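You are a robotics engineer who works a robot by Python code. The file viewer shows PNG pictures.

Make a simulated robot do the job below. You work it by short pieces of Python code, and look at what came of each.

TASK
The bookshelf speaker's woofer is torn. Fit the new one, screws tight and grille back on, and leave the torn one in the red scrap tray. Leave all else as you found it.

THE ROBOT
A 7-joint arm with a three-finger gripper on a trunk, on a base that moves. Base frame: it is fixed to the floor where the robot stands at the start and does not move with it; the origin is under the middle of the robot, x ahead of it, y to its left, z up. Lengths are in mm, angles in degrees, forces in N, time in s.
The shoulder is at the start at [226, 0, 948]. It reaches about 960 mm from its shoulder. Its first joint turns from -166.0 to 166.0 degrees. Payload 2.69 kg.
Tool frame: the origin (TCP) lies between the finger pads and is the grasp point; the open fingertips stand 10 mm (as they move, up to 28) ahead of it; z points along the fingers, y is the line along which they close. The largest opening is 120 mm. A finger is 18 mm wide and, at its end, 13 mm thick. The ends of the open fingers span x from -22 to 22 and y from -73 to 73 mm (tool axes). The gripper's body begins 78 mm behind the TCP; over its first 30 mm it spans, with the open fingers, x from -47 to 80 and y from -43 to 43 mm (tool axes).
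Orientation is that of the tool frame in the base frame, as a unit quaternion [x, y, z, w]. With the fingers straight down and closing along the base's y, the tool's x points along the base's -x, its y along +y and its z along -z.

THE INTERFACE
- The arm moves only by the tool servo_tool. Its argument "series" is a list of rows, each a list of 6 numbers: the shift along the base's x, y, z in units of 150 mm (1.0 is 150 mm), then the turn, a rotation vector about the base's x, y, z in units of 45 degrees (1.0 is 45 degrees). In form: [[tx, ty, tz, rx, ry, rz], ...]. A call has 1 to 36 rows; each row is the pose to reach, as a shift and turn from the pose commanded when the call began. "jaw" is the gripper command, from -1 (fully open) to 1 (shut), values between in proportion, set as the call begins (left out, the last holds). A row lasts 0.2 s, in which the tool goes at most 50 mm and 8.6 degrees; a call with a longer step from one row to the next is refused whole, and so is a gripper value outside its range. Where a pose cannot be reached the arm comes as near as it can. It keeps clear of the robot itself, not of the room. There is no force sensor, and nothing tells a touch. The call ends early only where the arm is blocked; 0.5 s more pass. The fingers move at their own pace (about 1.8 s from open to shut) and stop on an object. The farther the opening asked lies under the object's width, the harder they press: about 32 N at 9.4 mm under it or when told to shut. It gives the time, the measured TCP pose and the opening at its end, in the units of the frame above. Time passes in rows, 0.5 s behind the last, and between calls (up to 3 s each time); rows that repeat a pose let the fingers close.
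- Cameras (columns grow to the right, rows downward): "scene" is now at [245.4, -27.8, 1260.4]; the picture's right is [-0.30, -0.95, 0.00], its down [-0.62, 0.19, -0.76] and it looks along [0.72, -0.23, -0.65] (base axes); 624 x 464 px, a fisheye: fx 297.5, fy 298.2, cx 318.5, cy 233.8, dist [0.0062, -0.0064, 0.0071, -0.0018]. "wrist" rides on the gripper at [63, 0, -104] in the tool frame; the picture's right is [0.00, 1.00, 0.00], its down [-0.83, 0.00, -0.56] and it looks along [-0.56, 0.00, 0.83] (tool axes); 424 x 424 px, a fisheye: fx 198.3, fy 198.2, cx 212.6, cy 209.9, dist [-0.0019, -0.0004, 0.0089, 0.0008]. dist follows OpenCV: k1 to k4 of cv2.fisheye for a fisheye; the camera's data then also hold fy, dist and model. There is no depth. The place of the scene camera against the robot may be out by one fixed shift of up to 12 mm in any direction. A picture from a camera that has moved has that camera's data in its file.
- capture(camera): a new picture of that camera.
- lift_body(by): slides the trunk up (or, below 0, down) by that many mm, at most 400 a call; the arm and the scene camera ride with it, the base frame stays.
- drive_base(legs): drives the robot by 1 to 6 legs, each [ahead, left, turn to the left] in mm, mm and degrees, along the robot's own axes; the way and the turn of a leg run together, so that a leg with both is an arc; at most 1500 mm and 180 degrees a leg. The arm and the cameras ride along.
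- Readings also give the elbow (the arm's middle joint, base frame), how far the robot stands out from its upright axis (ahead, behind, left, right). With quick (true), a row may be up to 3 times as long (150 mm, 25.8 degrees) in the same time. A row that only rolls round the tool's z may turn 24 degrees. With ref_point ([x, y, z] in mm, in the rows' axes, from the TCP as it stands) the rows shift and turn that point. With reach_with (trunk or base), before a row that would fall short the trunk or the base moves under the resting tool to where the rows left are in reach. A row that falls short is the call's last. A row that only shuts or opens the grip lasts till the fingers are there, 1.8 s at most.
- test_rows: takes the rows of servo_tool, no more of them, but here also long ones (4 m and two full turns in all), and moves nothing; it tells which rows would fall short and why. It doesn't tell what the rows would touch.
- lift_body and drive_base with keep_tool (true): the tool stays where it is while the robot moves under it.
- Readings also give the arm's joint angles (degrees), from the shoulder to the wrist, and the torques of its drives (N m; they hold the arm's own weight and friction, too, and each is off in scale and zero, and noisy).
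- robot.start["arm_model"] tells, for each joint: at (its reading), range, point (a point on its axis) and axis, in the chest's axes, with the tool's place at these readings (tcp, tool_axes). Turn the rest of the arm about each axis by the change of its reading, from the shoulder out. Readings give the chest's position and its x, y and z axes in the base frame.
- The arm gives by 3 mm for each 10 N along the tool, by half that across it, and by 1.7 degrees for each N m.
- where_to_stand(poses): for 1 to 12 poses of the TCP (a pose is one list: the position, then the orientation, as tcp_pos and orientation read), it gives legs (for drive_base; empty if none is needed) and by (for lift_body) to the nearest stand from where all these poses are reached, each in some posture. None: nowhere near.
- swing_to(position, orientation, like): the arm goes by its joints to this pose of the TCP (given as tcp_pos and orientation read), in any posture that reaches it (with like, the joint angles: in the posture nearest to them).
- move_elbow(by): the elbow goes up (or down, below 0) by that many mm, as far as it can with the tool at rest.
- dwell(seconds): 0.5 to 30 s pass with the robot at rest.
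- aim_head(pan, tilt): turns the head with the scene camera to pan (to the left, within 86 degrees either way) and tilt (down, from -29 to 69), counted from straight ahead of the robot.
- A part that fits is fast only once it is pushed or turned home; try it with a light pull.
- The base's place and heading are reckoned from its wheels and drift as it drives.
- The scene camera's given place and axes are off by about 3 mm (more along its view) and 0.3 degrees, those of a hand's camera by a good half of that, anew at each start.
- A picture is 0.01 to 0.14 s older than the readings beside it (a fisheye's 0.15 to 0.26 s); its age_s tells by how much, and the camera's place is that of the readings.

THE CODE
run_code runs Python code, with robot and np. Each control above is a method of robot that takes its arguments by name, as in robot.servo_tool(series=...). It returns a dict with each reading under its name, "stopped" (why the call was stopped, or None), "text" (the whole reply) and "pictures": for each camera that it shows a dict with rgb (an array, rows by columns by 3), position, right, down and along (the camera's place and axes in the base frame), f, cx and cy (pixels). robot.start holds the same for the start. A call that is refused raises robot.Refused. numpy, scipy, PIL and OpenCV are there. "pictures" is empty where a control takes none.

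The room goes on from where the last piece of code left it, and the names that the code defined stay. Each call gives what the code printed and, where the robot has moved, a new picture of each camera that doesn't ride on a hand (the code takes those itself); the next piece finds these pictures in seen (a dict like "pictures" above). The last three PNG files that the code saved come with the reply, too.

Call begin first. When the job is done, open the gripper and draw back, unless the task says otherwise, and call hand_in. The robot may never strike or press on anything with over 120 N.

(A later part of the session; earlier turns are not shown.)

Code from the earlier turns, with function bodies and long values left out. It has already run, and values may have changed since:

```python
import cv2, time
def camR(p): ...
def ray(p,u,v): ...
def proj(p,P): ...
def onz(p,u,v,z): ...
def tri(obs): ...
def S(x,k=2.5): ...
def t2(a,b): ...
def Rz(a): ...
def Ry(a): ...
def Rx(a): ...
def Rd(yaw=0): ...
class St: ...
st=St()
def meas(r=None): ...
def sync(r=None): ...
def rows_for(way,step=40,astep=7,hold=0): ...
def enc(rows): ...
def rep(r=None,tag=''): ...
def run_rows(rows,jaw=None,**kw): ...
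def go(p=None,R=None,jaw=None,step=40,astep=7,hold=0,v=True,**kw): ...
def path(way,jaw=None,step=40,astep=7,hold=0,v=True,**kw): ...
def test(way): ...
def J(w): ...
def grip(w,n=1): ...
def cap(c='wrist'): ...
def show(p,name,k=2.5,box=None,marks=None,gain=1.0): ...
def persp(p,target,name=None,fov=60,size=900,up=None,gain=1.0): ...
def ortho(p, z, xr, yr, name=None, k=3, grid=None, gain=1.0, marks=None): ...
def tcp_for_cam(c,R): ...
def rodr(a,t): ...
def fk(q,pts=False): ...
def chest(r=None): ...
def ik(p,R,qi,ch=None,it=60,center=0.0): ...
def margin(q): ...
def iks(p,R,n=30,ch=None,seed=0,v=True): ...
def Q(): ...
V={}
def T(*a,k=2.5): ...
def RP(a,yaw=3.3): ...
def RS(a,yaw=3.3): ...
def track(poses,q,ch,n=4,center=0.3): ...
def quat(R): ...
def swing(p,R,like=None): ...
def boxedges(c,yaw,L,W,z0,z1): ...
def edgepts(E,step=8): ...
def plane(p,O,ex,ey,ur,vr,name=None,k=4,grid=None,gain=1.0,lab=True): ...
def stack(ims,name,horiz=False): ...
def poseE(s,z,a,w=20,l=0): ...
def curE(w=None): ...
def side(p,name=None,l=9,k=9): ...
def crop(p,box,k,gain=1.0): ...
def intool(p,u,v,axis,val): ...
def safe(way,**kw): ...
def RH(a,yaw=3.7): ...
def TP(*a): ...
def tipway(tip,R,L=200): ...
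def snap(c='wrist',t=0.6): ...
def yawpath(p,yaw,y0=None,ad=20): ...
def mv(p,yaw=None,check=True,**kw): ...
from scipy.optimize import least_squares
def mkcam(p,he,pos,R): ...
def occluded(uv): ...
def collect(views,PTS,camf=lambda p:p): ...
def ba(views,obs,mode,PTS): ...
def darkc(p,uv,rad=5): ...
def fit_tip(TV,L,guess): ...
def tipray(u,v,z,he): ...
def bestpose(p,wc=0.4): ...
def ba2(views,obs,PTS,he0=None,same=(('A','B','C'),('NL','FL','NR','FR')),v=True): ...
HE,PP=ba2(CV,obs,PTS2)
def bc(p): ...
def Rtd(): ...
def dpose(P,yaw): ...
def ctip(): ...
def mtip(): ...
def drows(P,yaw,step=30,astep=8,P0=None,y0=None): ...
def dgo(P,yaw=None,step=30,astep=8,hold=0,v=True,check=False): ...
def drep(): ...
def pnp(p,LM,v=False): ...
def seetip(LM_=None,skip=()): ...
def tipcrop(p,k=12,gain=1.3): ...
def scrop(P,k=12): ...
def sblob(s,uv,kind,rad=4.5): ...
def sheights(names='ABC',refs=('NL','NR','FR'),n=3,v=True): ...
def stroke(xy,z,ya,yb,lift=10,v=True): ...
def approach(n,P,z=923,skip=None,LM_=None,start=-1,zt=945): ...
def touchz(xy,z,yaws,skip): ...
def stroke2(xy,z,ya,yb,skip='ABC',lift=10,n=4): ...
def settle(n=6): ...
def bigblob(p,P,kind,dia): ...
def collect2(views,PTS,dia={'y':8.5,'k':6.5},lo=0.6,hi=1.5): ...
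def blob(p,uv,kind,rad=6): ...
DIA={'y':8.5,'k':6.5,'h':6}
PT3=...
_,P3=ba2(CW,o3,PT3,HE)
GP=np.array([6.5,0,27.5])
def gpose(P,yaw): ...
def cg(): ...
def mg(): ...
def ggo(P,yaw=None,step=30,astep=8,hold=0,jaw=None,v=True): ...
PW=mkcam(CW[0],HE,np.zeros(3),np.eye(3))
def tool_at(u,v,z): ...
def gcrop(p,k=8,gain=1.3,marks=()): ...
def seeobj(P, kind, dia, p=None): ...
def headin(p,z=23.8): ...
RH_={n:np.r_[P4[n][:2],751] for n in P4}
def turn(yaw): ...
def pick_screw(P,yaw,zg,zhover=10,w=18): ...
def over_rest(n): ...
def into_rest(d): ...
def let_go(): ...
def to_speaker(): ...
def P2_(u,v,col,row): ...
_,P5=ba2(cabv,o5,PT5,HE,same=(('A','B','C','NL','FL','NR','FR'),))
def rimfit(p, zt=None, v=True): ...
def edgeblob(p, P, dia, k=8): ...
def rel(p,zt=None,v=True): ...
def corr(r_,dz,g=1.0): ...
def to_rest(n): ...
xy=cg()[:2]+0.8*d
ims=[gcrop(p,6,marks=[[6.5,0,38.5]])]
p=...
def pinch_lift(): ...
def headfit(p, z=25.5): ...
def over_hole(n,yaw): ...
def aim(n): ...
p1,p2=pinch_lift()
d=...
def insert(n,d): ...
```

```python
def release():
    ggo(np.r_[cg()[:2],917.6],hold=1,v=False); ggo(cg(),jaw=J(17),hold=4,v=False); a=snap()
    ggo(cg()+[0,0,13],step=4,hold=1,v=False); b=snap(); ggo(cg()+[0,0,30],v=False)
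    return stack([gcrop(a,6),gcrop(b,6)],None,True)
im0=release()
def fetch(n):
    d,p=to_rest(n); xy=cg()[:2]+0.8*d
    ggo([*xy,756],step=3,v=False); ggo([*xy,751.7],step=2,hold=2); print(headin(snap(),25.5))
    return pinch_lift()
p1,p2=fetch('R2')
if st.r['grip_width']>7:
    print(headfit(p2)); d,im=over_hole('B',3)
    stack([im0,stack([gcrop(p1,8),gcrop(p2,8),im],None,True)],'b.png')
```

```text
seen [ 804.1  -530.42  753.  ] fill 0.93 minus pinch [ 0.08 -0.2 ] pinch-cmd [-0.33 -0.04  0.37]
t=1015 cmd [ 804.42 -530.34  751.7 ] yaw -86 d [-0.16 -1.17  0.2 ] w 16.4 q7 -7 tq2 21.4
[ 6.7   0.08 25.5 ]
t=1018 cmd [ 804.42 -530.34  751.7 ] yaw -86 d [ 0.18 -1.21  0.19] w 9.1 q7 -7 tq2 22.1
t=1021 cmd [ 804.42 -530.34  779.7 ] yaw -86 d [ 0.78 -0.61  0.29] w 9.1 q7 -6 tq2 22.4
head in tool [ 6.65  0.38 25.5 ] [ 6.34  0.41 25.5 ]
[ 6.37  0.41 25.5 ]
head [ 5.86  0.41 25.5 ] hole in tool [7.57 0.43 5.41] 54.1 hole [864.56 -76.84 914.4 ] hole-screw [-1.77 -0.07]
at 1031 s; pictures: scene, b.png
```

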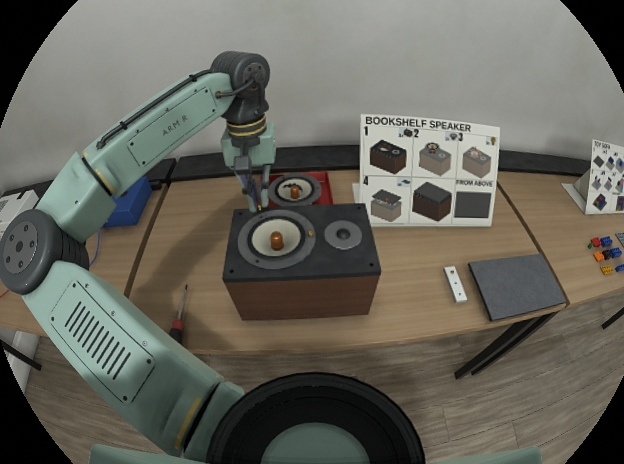

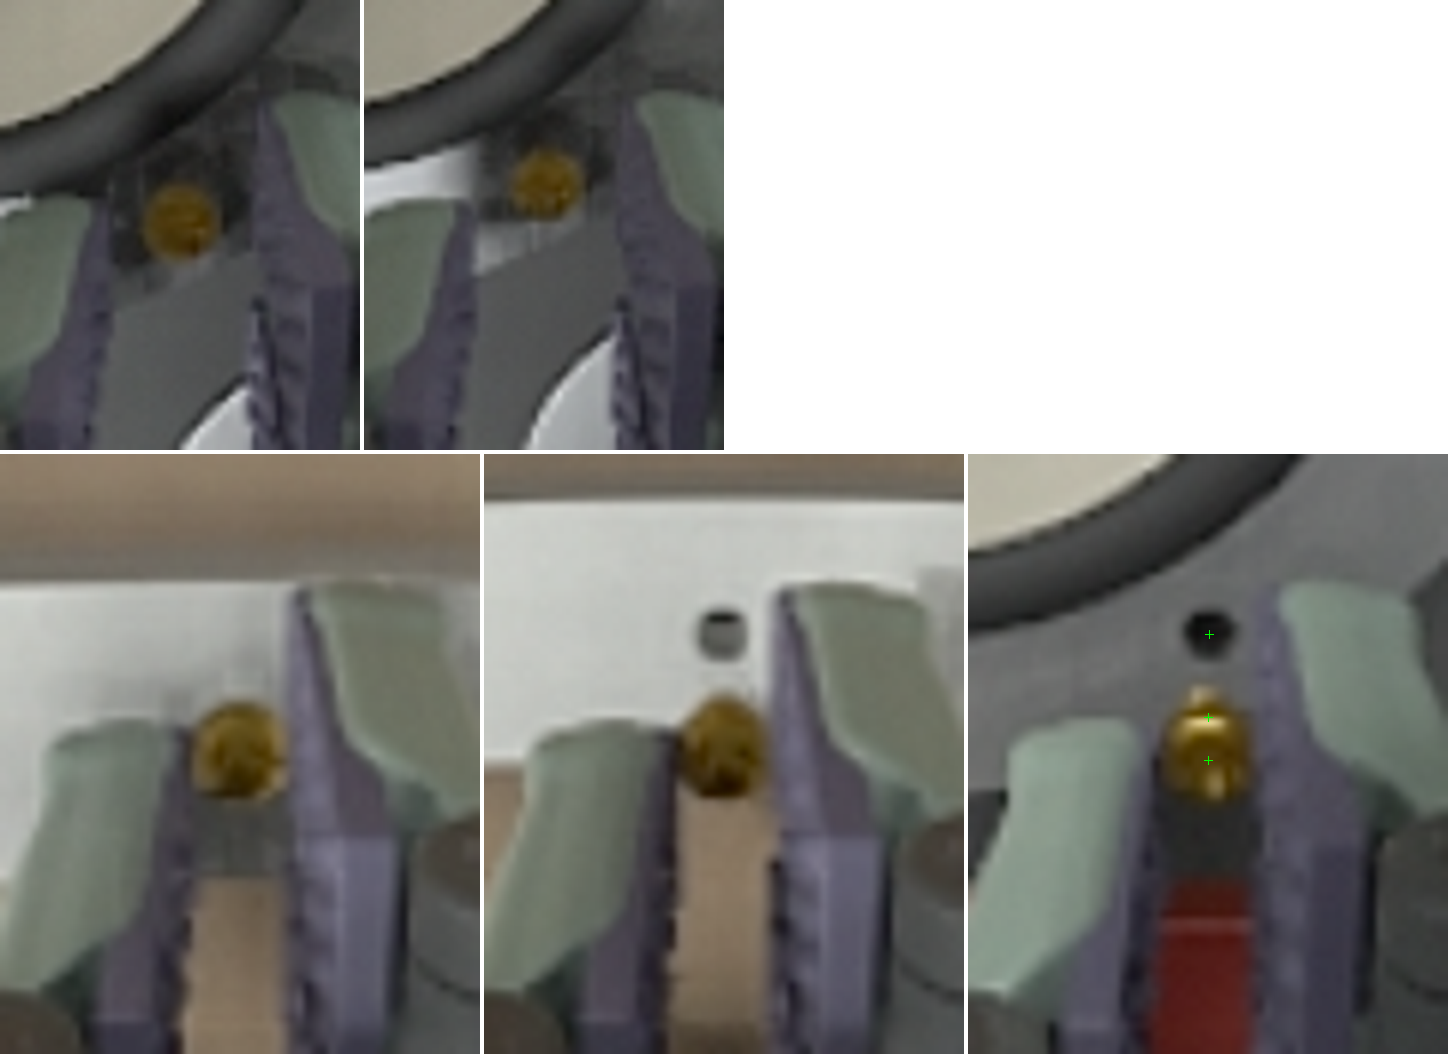

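```python
HEAD=headfit(p2)
def aim(n):
    p=snap(); h=HEAD; pos,R=bestpose(p); Ht=R.T@(np.r_[P5[n][:2],914.4]-pos)
    e=edgeblob(p,Ht,5.5); X=pos+R@[e[0],e[1],Ht[2]]; g=pos+R@h
    print('head',headfit(p),'hole in tool',e,Ht[2].round(1),'hole',X,'hole-screw',(X-g)[:2])
    return (X-g)[:2],gcrop(p,8,marks=[h,[e[0],e[1],Ht[2]],[h[0],h[1],35.5]])
d,_=aim('B')
insert('B',0.7*d).save('b.png')
```

```text
head [ 5.95  0.42 25.5 ] hole in tool [7.59 0.46 5.36] 54.1 hole [864.57 -76.81 914.4 ] hole-screw [-1.28 -0.01]
head [ 5.92  0.42 25.5 ] hole in tool [6.35 0.56 5.5 ] 50.1 hole [864.03 -77.17 914.4 ] hole-screw [-0.03  0.13]
   cmd 926.0 z 926.7 20.0 [ 5.97  0.48 25.5 ]
   cmd 922.0 z 922.1 20.17 [ 6.05  0.45 25.5 ]
   cmd 919.5 z 920.0 19.8 [ 5.99  0.38 25.5 ]
   cmd 917.5 z 919.2 19.48 [ 5.43  0.5  25.5 ]
   cmd 916.0 z 917.5 18.74 [ 5.35  0.43 25.5 ]
at 1040 s; pictures: scene, b.png
```

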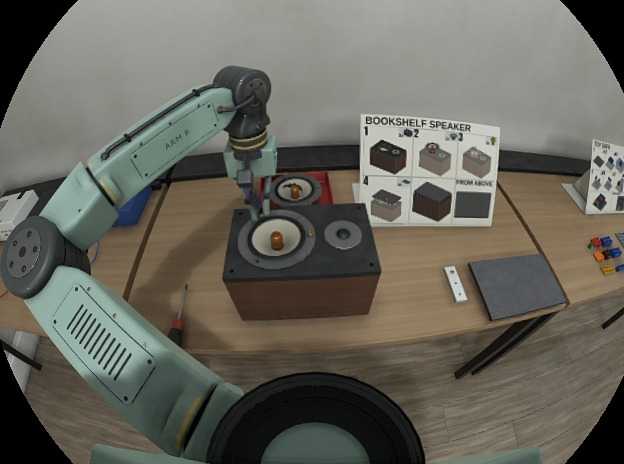

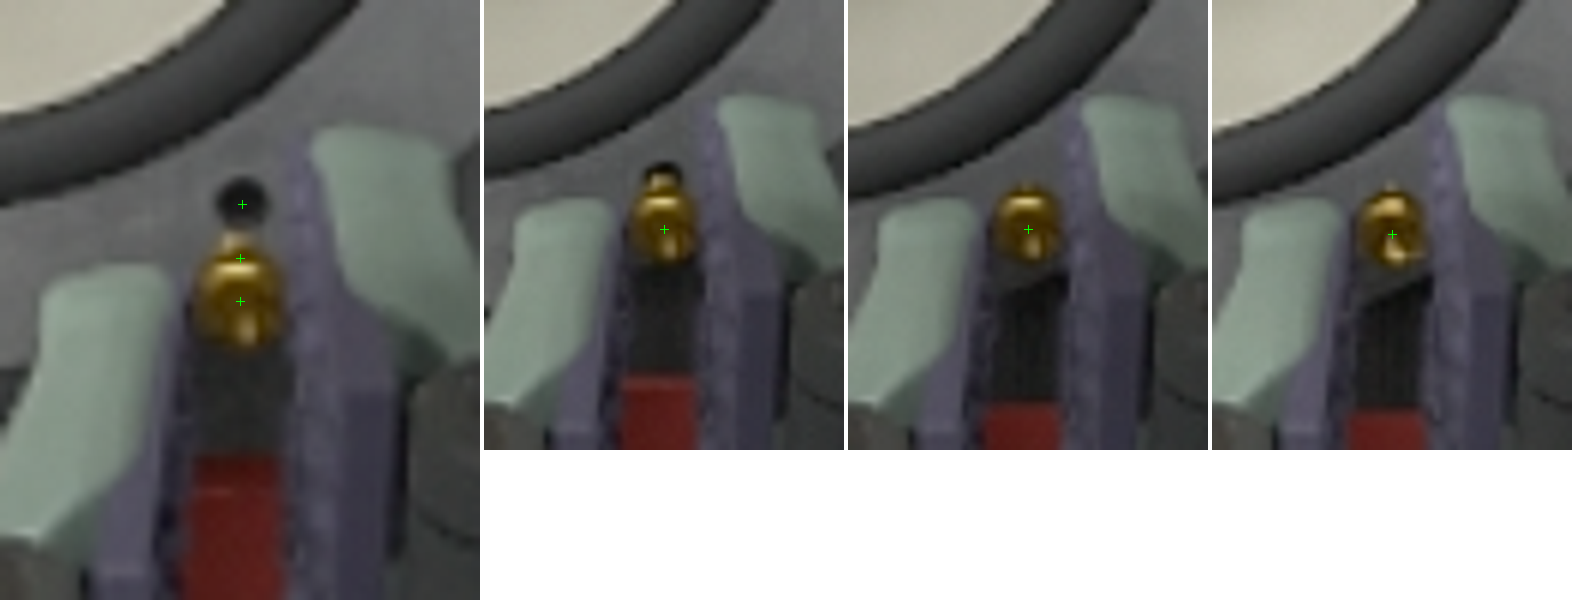

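```python
im0=release()
p1,p2=fetch('R3')
if st.r['grip_width']>7:
    HEAD=headfit(p2); print(HEAD); d,im=over_hole('A',100)
    stack([im0,stack([gcrop(p1,8),gcrop(p2,8),im],None,True)],'b.png')
```

```text
seen [ 837.14 -528.2   753.  ] fill 0.93 minus pinch [0.63 0.13] pinch-cmd [ 0.07 -0.38  0.66]
t=1057 cmd [ 836.95 -527.85  751.7 ] yaw -86 d [ 1.2  -1.13  0.81] w 16.7 q7 -2 tq2 22.6
[ 6.41 -0.43 25.5 ]
t=1060 cmd [ 836.95 -527.85  751.7 ] yaw -86 d [ 1.2  -1.03  0.81] w 8.9 q7 -2 tq2 23.4
t=1063 cmd [ 836.95 -527.85  779.7 ] yaw -86 d [-0.34  0.13  1.3 ] w 8.9 q7 -2 tq2 23.9
head in tool [ 6.24  0.36 25.5 ] [ 6.16  0.47 25.5 ]
[ 6.22  0.5  25.5 ]
head [ 5.54  0.34 25.5 ] hole in tool [6.01 0.65 5.48] 54.5 hole [753.19 -84.89 914.4 ] hole-screw [-0.22  0.19]
at 1075 s; pictures: scene, b.png
```

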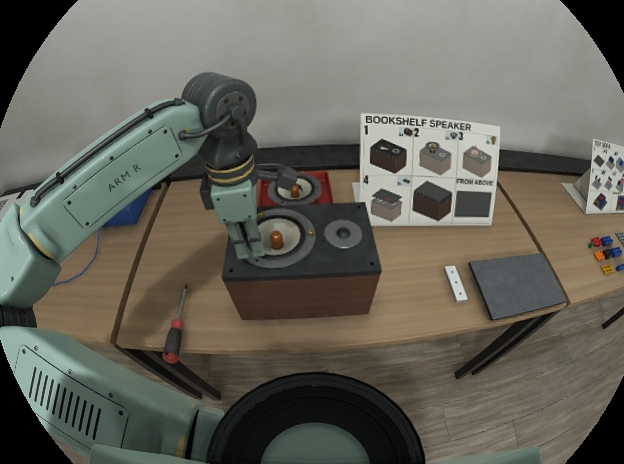

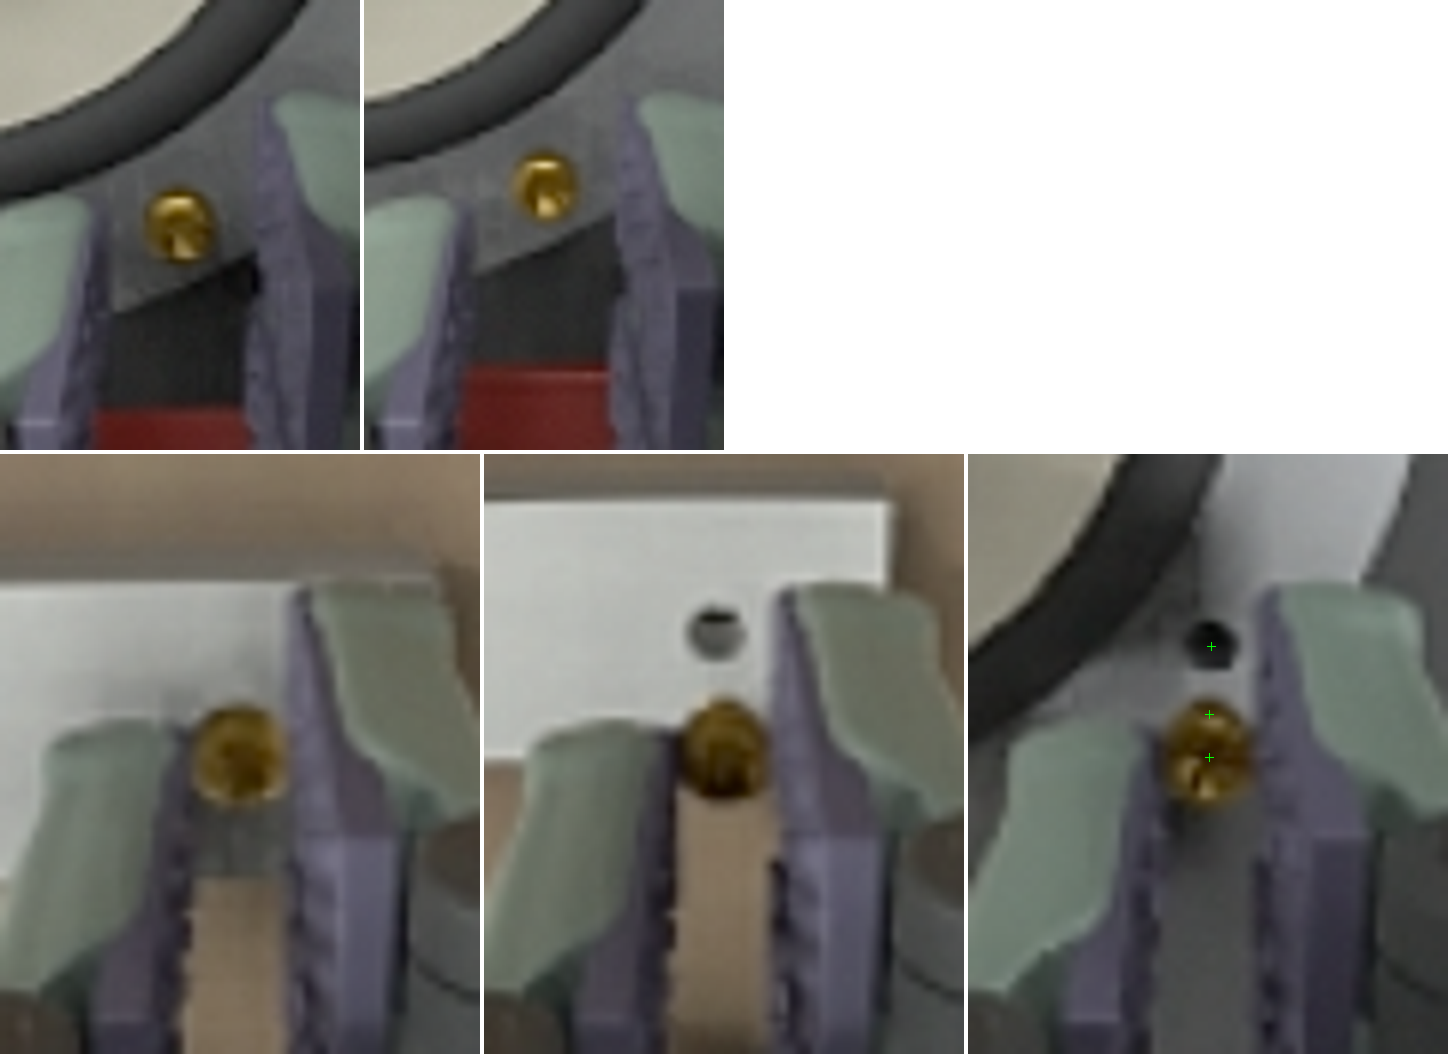

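```python
im1=insert('A',0.7*d)
zz=mg()[2]
if zz<919.6:
    im2=release(); stack([im1,im2],'b.png')
    go(st.cp+[0,0,10],jaw=J(70),v=False)
    CX=[]
    for p_,y_ in [([850,-120,985],0),([810,-160,990],-90),([790,-120,985],-180)]:
        mv(p_,y_,v=False); CX.append(snap())
    PT6={n:(P3[n],PT3[n][1]) for n in P3}
    o6=collect2(CX,PT6,DIA); _,P6=ba2(CX,o6,PT6,HE,same=(('NL','FL','NR','FR'),))
    stack([crop(p,(62,0,362,260),2) for p in CX],'c.png',True)
else: im1.save('b.png')
```

```text
head [ 5.43  0.39 25.5 ] hole in tool [6.17 0.71 5.59] 50.8 hole [752.86 -85.44 914.4 ] hole-screw [-0.24  0.02]
   cmd 926.0 z 926.7 15.88 [ 5.15  0.56 25.5 ]
   cmd 922.0 z 922.6 15.8 [ 5.42  0.42 25.5 ]
   cmd 919.5 z 919.8 15.62 [ 5.83  0.44 25.5 ]
   cmd 917.5 z 918.0 15.9 [ 6.12  0.33 25.5 ]
   cmd 916.0 z 918.0 15.55 [ 6.19  0.31 25.5 ]
rms px 0.08 he [ 1.18  1.17  0.11 -0.08  0.06  0.01] sd [0.01 0.01 0.01 0.01 0.01 0.01]
   A [754.62 -85.58 919.07] [0.64 0.38 1.63]
   B [865.57 -77.7  917.61] [0.53 0.43 1.61]
   C [ 816.57 -178.08  917.92] [0.28 0.66 1.59]
   NL [734.04 -40.23 909.78] [0.81 0.73 1.65]
   FL [879.21 -30.2  909.74] [0.64 0.81 1.66]
   NR [ 751.07 -286.92  909.72] [0.68 1.63 1.67]
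   FR [ 896.12 -277.2   909.81] [0.8  1.55 1.67]
at 1102 s; pictures: scene, b.png, c.png
```

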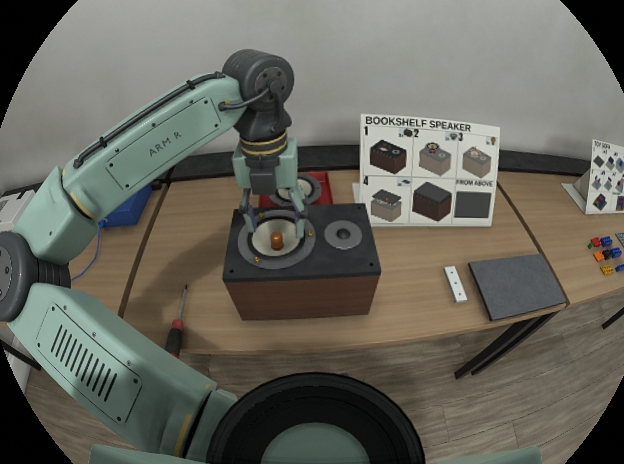

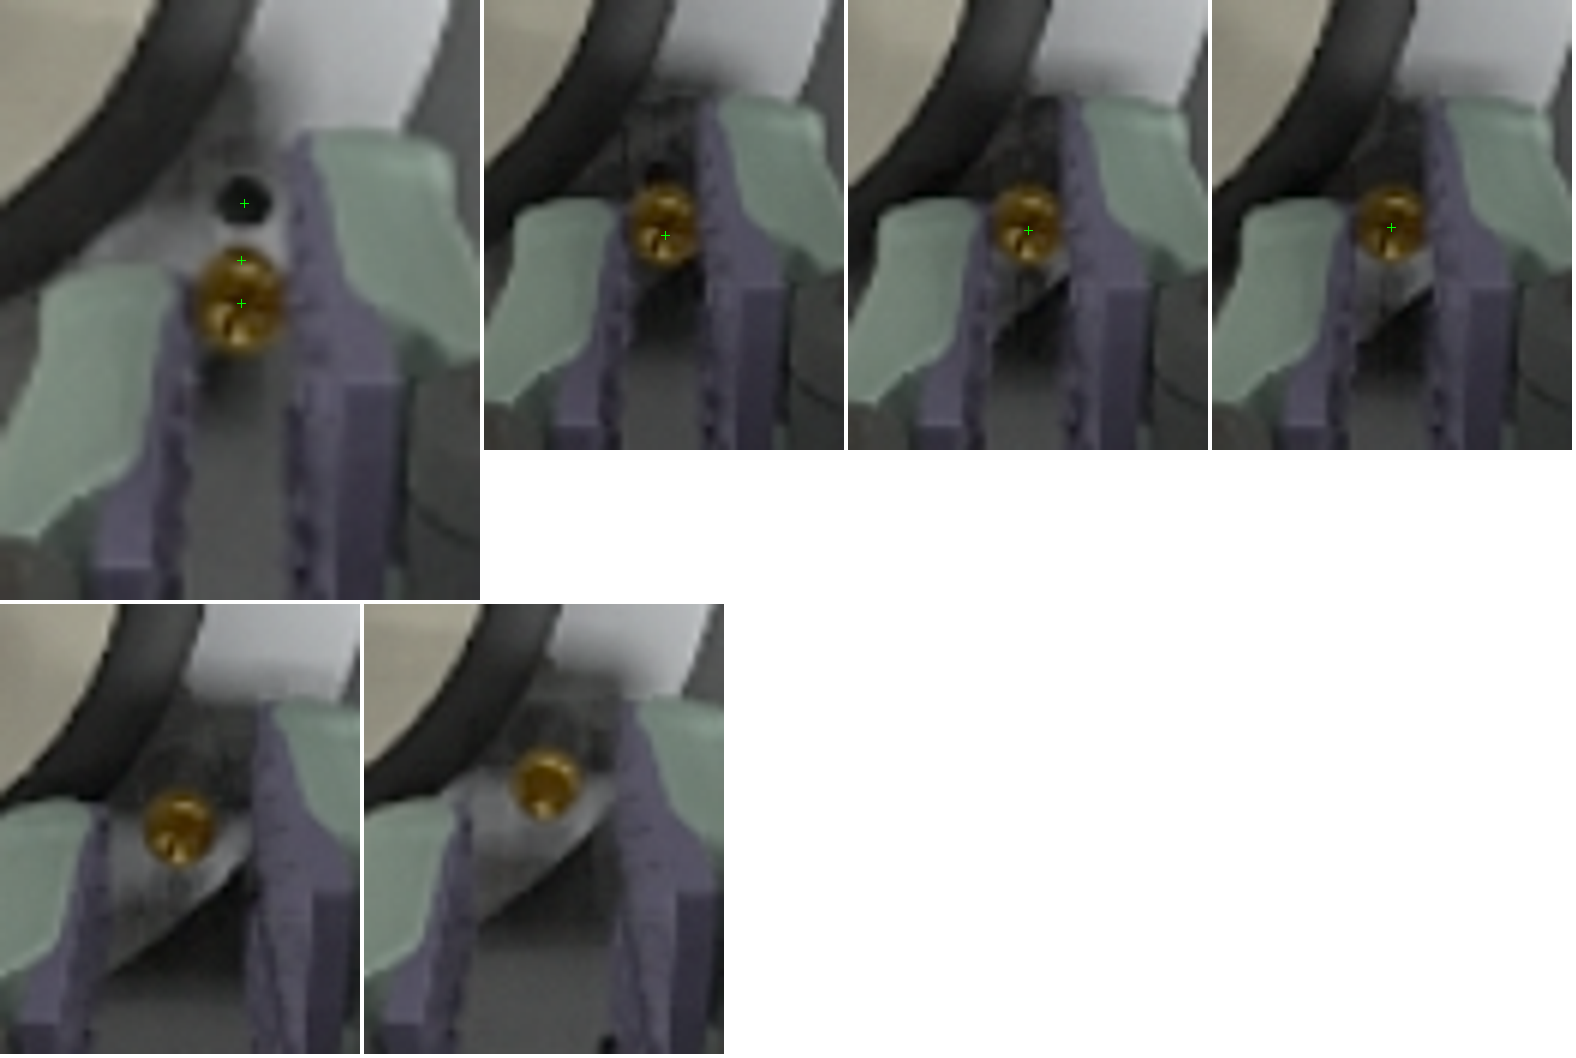

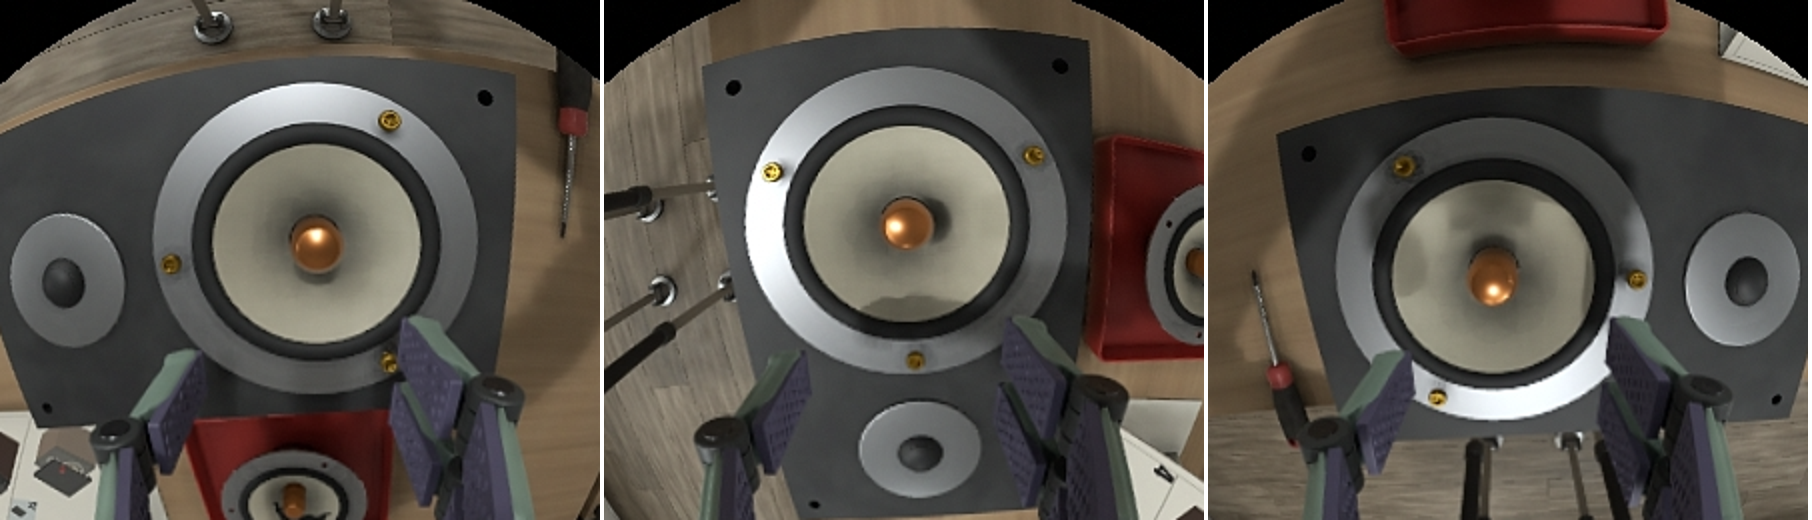

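```python
mv([800,-150,1020],-176.3,jaw=J(56),v=False)
r=robot.drive_base(legs=[[-300,285,0]]); sync(r); print(r['text'])
safe([([647,115,900],None),([660,115,850],None)])
settle(4)
V['r7']=snap()
ortho(bc(V['r7']),756,(580,840),(20,220),'b.png',k=4,grid=20,gain=1.3)
```

```text
time_s: 1106.3
tcp_pos: [497.1, 134.9, 1020.9]
orientation: [0.999, 0.033, 0.0, 0.001]
grip_width: 55.5
joint angles: [-70.8, 109.0, 65.0, 117.7, -119.0, -101.6, 122.4]
joint torques: [0.41, 16.63, -6.54, -3.6, -0.36, 0.06, 0.0]
elbow: [264.8, 397.0, 1167.8]
trunk travel left (down, up): [-613.0, 0.0]
robot x, y, heading: [-97.7, 89.0, 0.2]
stands out: [683.0, 306.0, 378.0, 306.0]
chest position: [27.7, 89.9, 1035.1]
chest axes: [[1.0, 0.0059, 0.0002], [-0.0059, 1.0, -0.0001], [-0.0002, 0.0001, 1.0]]
head pan, tilt: [0.0, 47.9]
 t=1109 tcp [661.5 115.5 850.7] err [1.5 0.5 0.7] aerr [ 0.11  0.   -0.  ] w 55.5 stop None
offset [ 0.57 -0.31  0.13] [0.97 0.71 0.52] [ 0.09  0.   -0.07]
at 1114 s; pictures: scene, b.png
```

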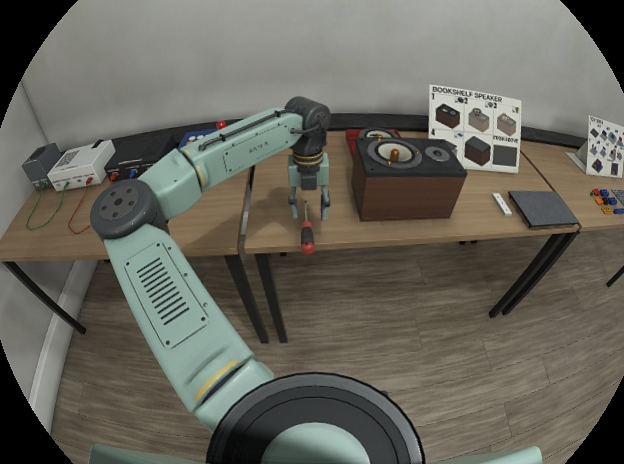

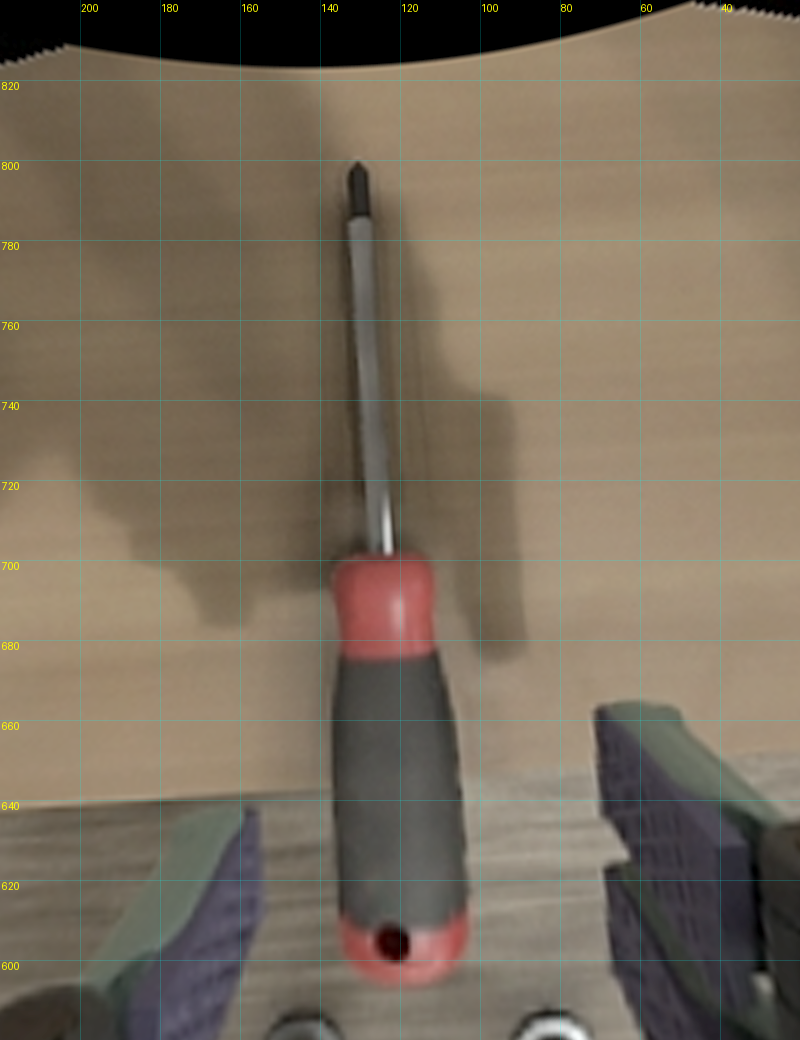

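```python
Rh=RH(4.0,3.25)
ok=safe([([680,119,860],RH(60,3)),([690,120,850],RH(30,3)),([660,120,830],Rh),([603,119.5,800],Rh)])
go([604,119.5,775],Rh,jaw=J(46),step=10,v=False)
go([606.5,119.7,758.5],Rh,step=5,hold=2); print(st.r['joint torques'])
V['r9']=snap()
stack([crop(V[n],(130,100,300,310),4,1.3) for n in ['s9','r9']],'c.png',True)
```

```text
t=1118 tcp [602.8 120.6 799.1] err [-0.2  1.1 -0.9] aerr [ 0.11  0.14 -0.01] w 55.5 stop None
 t=1120 tcp [606.6 119.9 759.7] err [0.1 0.2 1.2] aerr [ 0.02  0.13 -0.25] w 45.8 stop None
[1.13, 12.23, -6.39, 9.95, 1.42, -0.15, 0.05]
at 1121 s; pictures: scene, c.png
```

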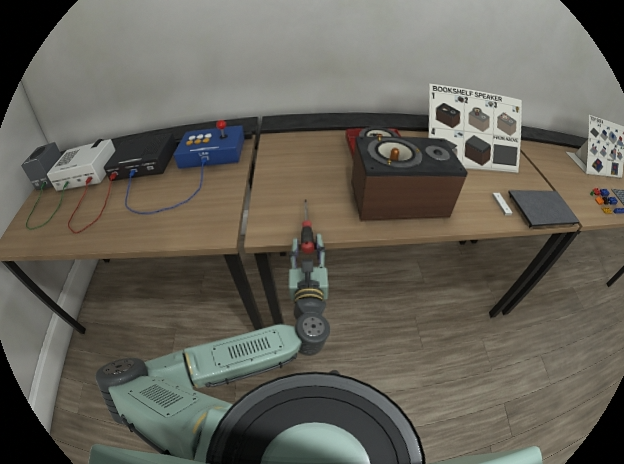

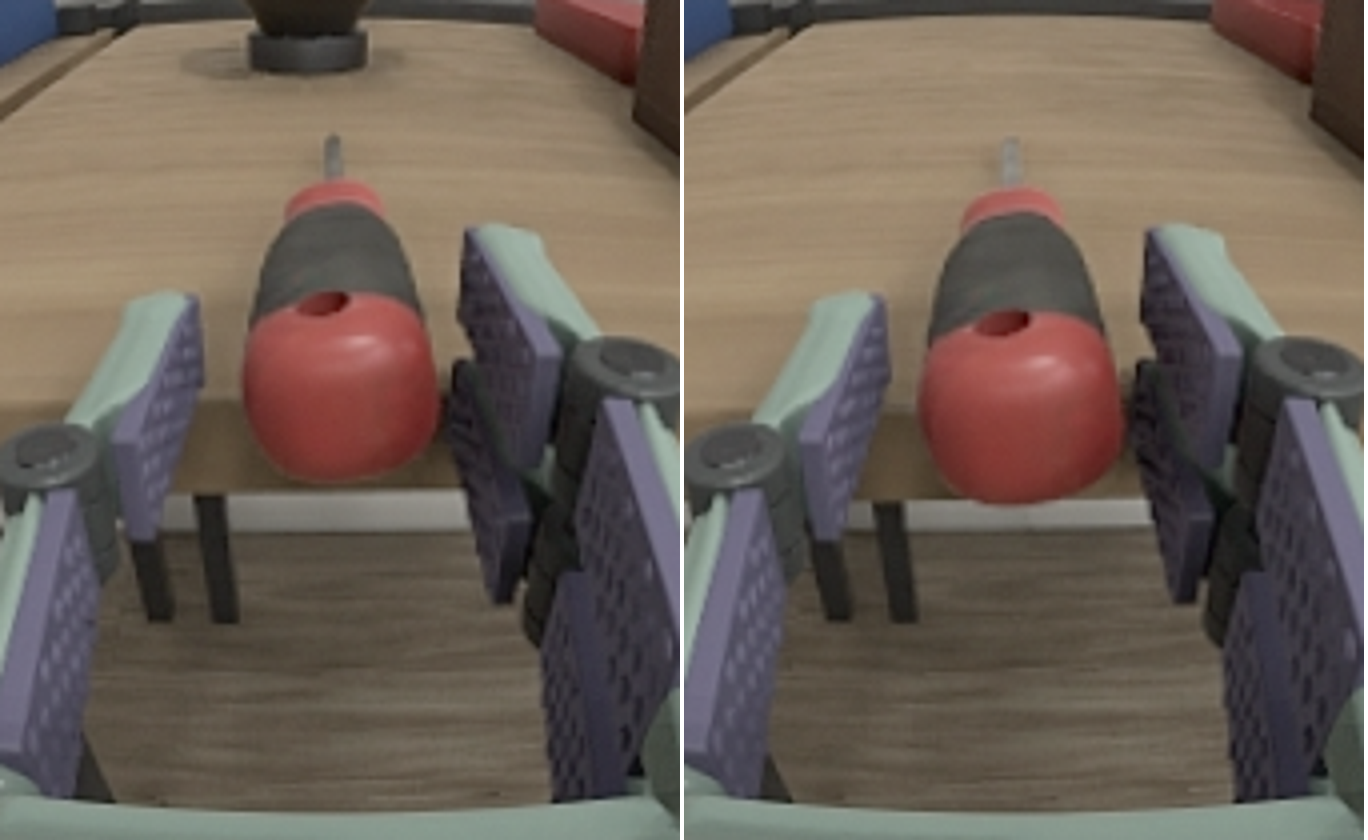

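```python
go(st.cp+[0,0,-0.8],hold=1,v=False)
go(jaw=J(36),hold=2,v=False); go(jaw=1,hold=4); V['r10']=snap()
go(st.cp+[0,0,20],step=6,hold=1)
ok=safe([([640,120,830],Rh),([680,120,900],RH(30,3)),([720,122,980],RH(60,3)),([730,130,1000],RH(90,3))],step=25,astep=5); st.yaw=-177
Rv=RH(90,3)
go([720,130,952],Rv,step=15,hold=1,v=False)
for z in [943,940,937,934]:
    go([720,130,z],Rv,step=3,hold=1); print(st.r['joint torques'][1])
    if meas()[0][2]-z>2: break
zc=meas()[0][2]; V['r11']=snap()
stack([crop(V[n],(130,100,300,310),3.5,1.3) for n in ['t0','r10','r11']],'c.png',True)
```

```text
t=1124 tcp [606.3 119.4 756.9] err [-0.2 -0.3 -0.8] aerr [ 0.1   0.14 -0.17] w 33.1 stop None
 t=1126 tcp [606.8 119.6 778.1] err [ 0.3 -0.1  0.4] aerr [ 0.12 -0.19 -0.01] w 33.1 stop None
 t=1130 tcp [ 730.4  129.2 1000.4] err [ 0.4 -0.8  0.4] aerr [ 0.23 -0.11 -0.02] w 33.1 stop None
 t=1132 tcp [719.6 128.9 942.9] err [-0.4 -1.1 -0.1] aerr [ 0.24 -0.22 -0.02] w 33.1 stop None
26.06
 t=1133 tcp [718.9 129.5 941.2] err [-1.1 -0.5  1.2] aerr [ 0.24 -0.22 -0.02] w 33.1 stop None
25.9
 t=1134 tcp [721.3 129.6 938.6] err [ 1.3 -0.4  1.6] aerr [ 0.24 -0.22 -0.02] w 33.1 stop None
25.54
 t=1134 tcp [721.  129.5 938.6] err [ 1.  -0.5  4.6] aerr [ 0.24 -0.34 -0.02] w 33.1 stop None
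23.06
at 1135 s; pictures: scene, c.png
```

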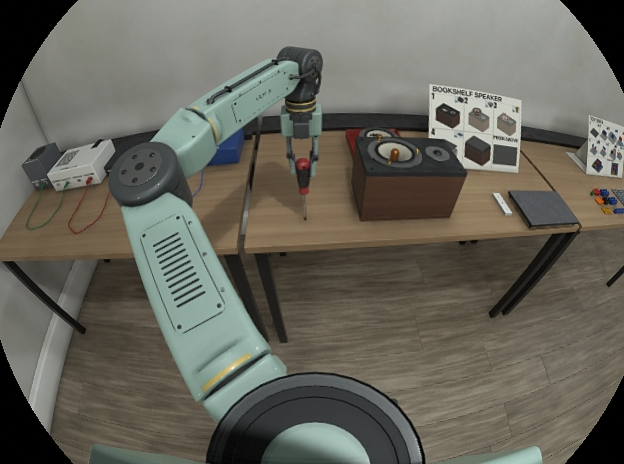

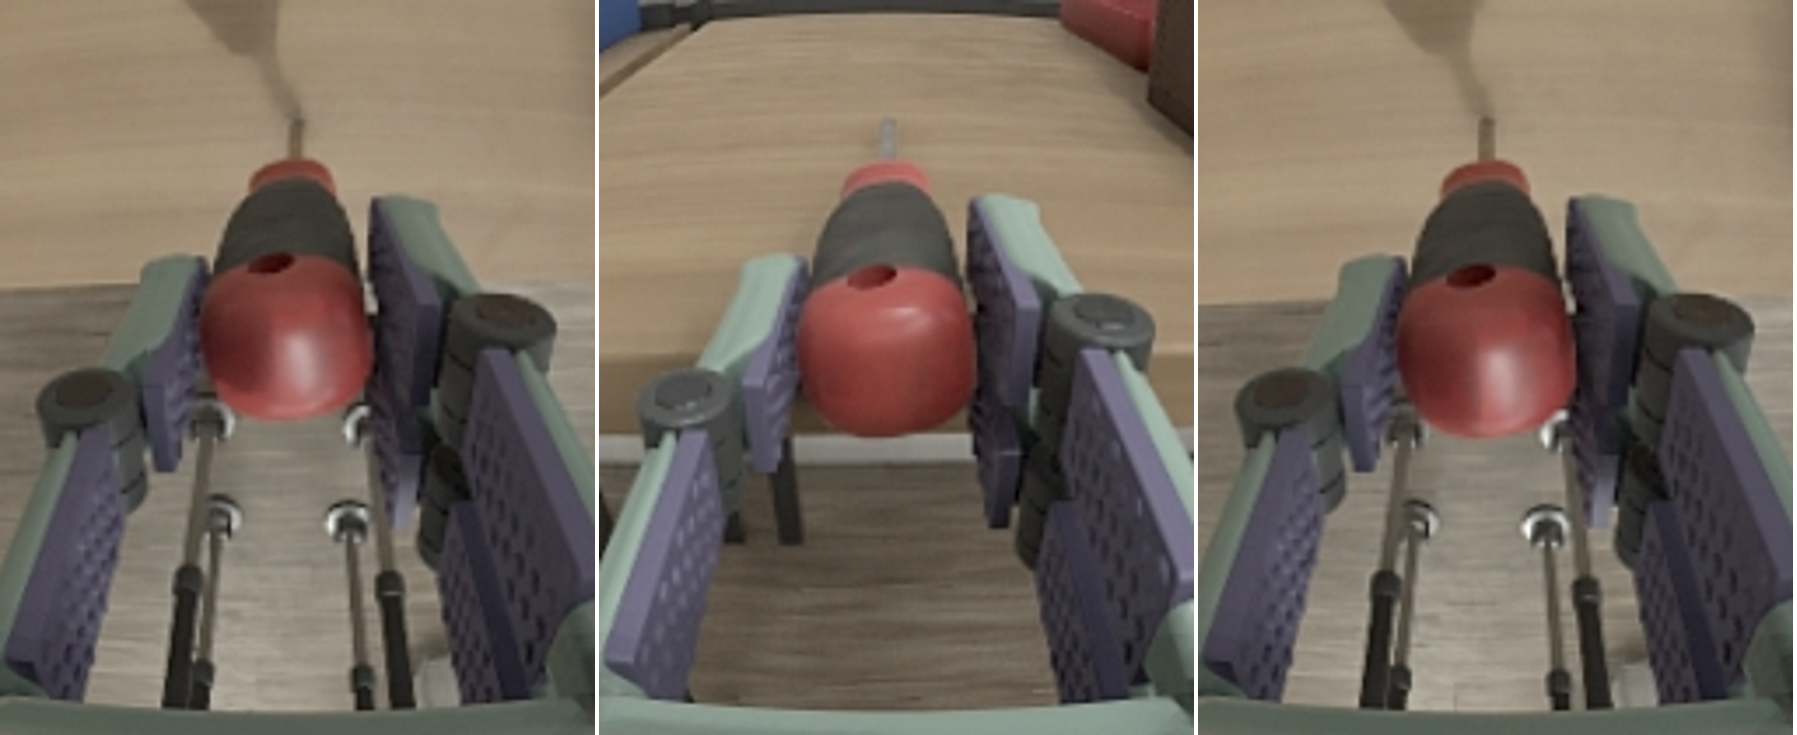

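```python
go([720,130,937],Rv,step=3,hold=1,v=False)
go(jaw=J(31.6),hold=4)
go([720,130,928],Rv,step=2,hold=1); print(st.r['joint torques'][1])
if meas()[0][2]<932:
    go([720,130,917],Rv,step=2.5,hold=1); print(st.r['joint torques'][1])
    go([720,130,918.5],Rv,hold=1,v=False)
go(jaw=1,hold=4)
go(st.cp+[0,0,10],Rv,step=4,hold=1,v=False); zs=[]
for z in [920,917,914,912]:
    go([720,130,z],Rv,step=3,hold=1,v=False); p=snap(); print(z,bestpose(p,0)[0][2].round(1),st.r['joint torques'][1])
V['r12']=p
go([720,130,960],Rv,step=15)
stack([crop(V[n],(130,100,300,310),3.5,1.3) for n in ['t4','r12']],'c.png',True)
```

```text
t=1136 tcp [721.1 129.5 938.6] err [ 1.1 -0.5  1.6] aerr [ 0.24 -0.22 -0.02] w 33.1 stop None
 t=1138 tcp [719.6 128.5 932.7] err [-0.4 -1.5  4.7] aerr [-0.11 -0.12 -0.02] w 32.5 stop None
20.92
 t=1140 tcp [719.3 129.  932.3] err [-0.7 -1.   4.3] aerr [-0.11 -0.35  0.09] w 32.5 stop None
920 931.4 12.95
917 931.2 10.96
914 931.7 8.2
912 931.4 5.64
 t=1148 tcp [720.2 130.  959.9] err [ 0.2  0.  -0.1] aerr [ 0.   -0.11 -0.02] w 32.5 stop None
at 1148 s; pictures: scene, c.png
```

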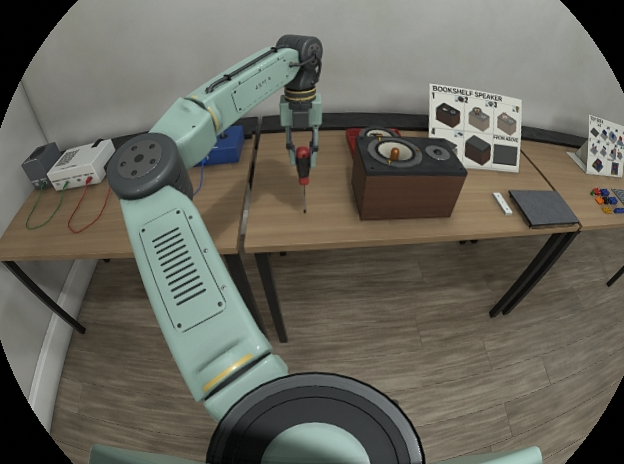

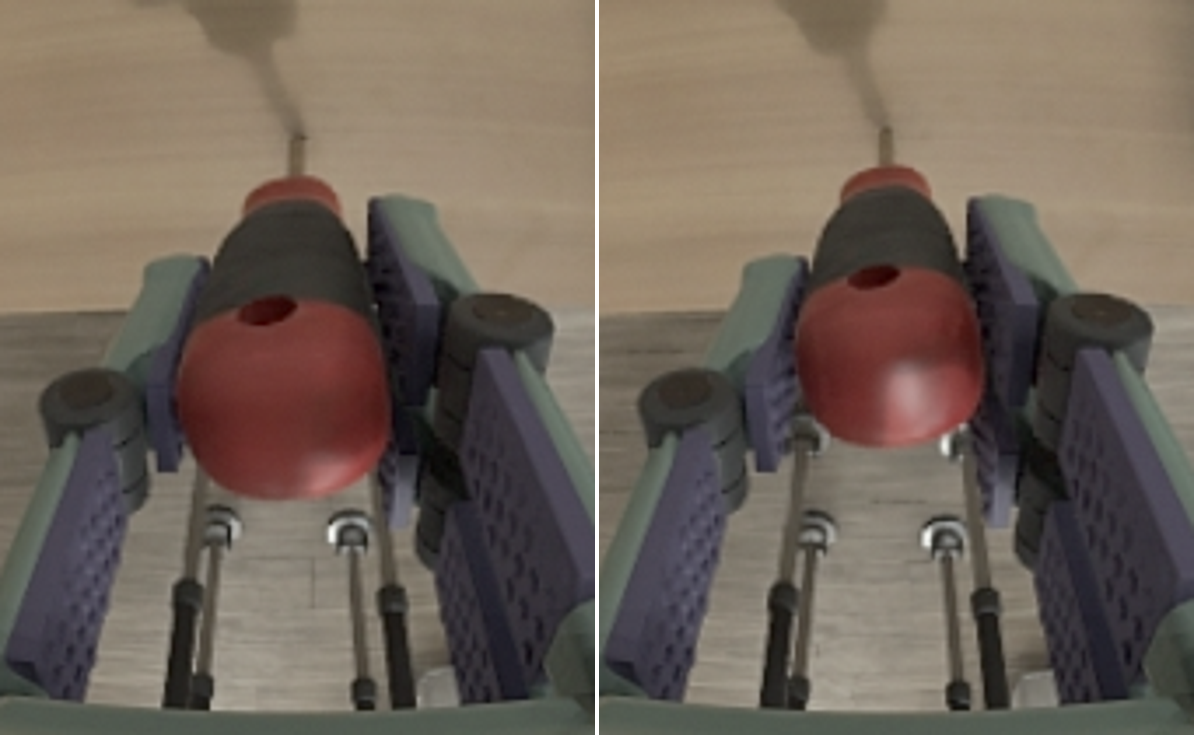

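```python
go([720,130,936],Rv,step=8,v=False); go([720,130,930.5],Rv,step=3,hold=1)
go(jaw=J(32.1),hold=4)
for z in [927,923,920,917]:
    go([720,130,z],Rv,step=2,hold=1); print(st.r['joint torques'][1])
    if meas()[0][2]-z>5: print('sticks'); break
zc=meas()[0][2]
go([720,130,zc+0.5],Rv,hold=1,v=False); go(jaw=1,hold=4)
go([720,130,zc+8],Rv,step=4,hold=1,v=False)
for z in [zc+2,zc-1,zc-3.5]:
    go([720,130,z],Rv,step=3,hold=1,v=False); p=snap(); print(round(z,1),bestpose(p,0)[0][2].round(1),st.r['joint torques'][1])
V['r12']=p
go([720,130,960],Rv,step=15)
stack([crop(V[n],(130,100,300,310),3.5,1.3) for n in ['t4','r12']],'c.png',True)
```

```text
t=1150 tcp [720.  129.1 931.5] err [ 0.  -0.9  1. ] aerr [-0.11 -0.12 -0.02] w 32.5 stop None
 t=1151 tcp [719.9 129.5 931.3] err [-0.1 -0.5  0.8] aerr [-0.11 -0.12 -0.02] w 32.1 stop None
 t=1152 tcp [718.8 129.5 927.1] err [-1.2 -0.5  0.1] aerr [-0.11 -0.12 -0.02] w 32.1 stop None
25.64
 t=1152 tcp [719.7 129.1 922.8] err [-0.3 -0.9 -0.2] aerr [-0.11 -0.12 -0.02] w 32.1 stop None
25.48
 t=1153 tcp [721.1 130.1 921.2] err [1.1 0.1 1.2] aerr [ 0.    0.   -0.02] w 32.1 stop None
25.56
 t=1154 tcp [721.4 129.5 916.6] err [ 1.4 -0.5 -0.4] aerr [ 0.   -0.11 -0.02] w 32.1 stop None
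25.86
 t=1156 tcp [721.3 129.5 916.7] err [ 1.3 -0.5 -0.4] aerr [-0.11 -0.12 -0.02] w 0.1 stop None
918.6 918.7 26.17
915.6 915.4 26.04
913.1 913.9 25.77
 t=1162 tcp [719.5 128.2 960.2] err [-0.5 -1.8  0.2] aerr [-0.11 -0.12 -0.02] w 0.1 stop None
at 1162 s; pictures: scene, c.png
```

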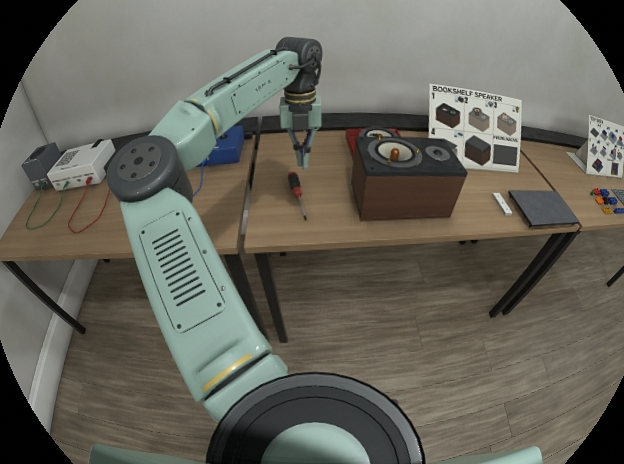

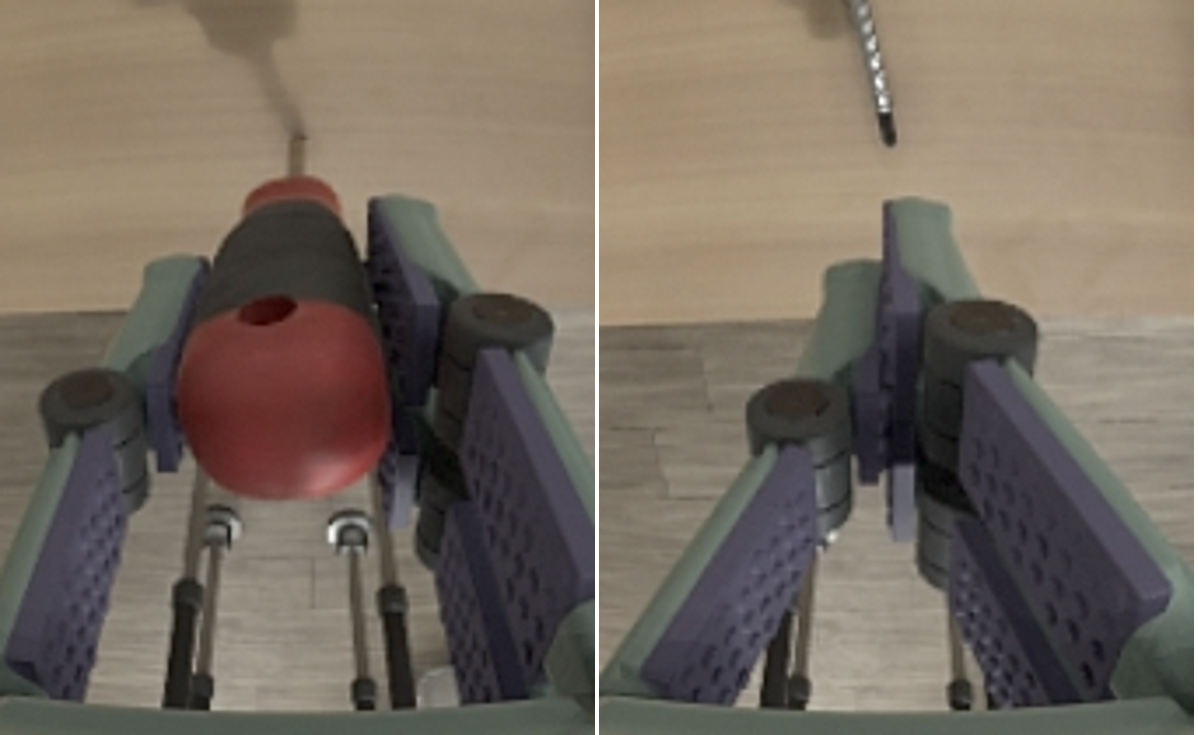

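```python
mv([790,150,900],-177,jaw=J(75)); V['f1']=snap(); print(Q())
ortho(bc(V['f1']),756,(690,980),(60,260),'b.png',k=4,grid=20,gain=1.3)
```

```text
t=1163 tcp [789.3 149.7 900.7] err [-0.7 -0.3  0.7] aerr [-0.23  0.11 -0.02] w 65.5 stop None
[-32.4  99.3  89.1  54.7 -97.2 -96.  154.5]
at 1164 s; pictures: scene, b.png
```

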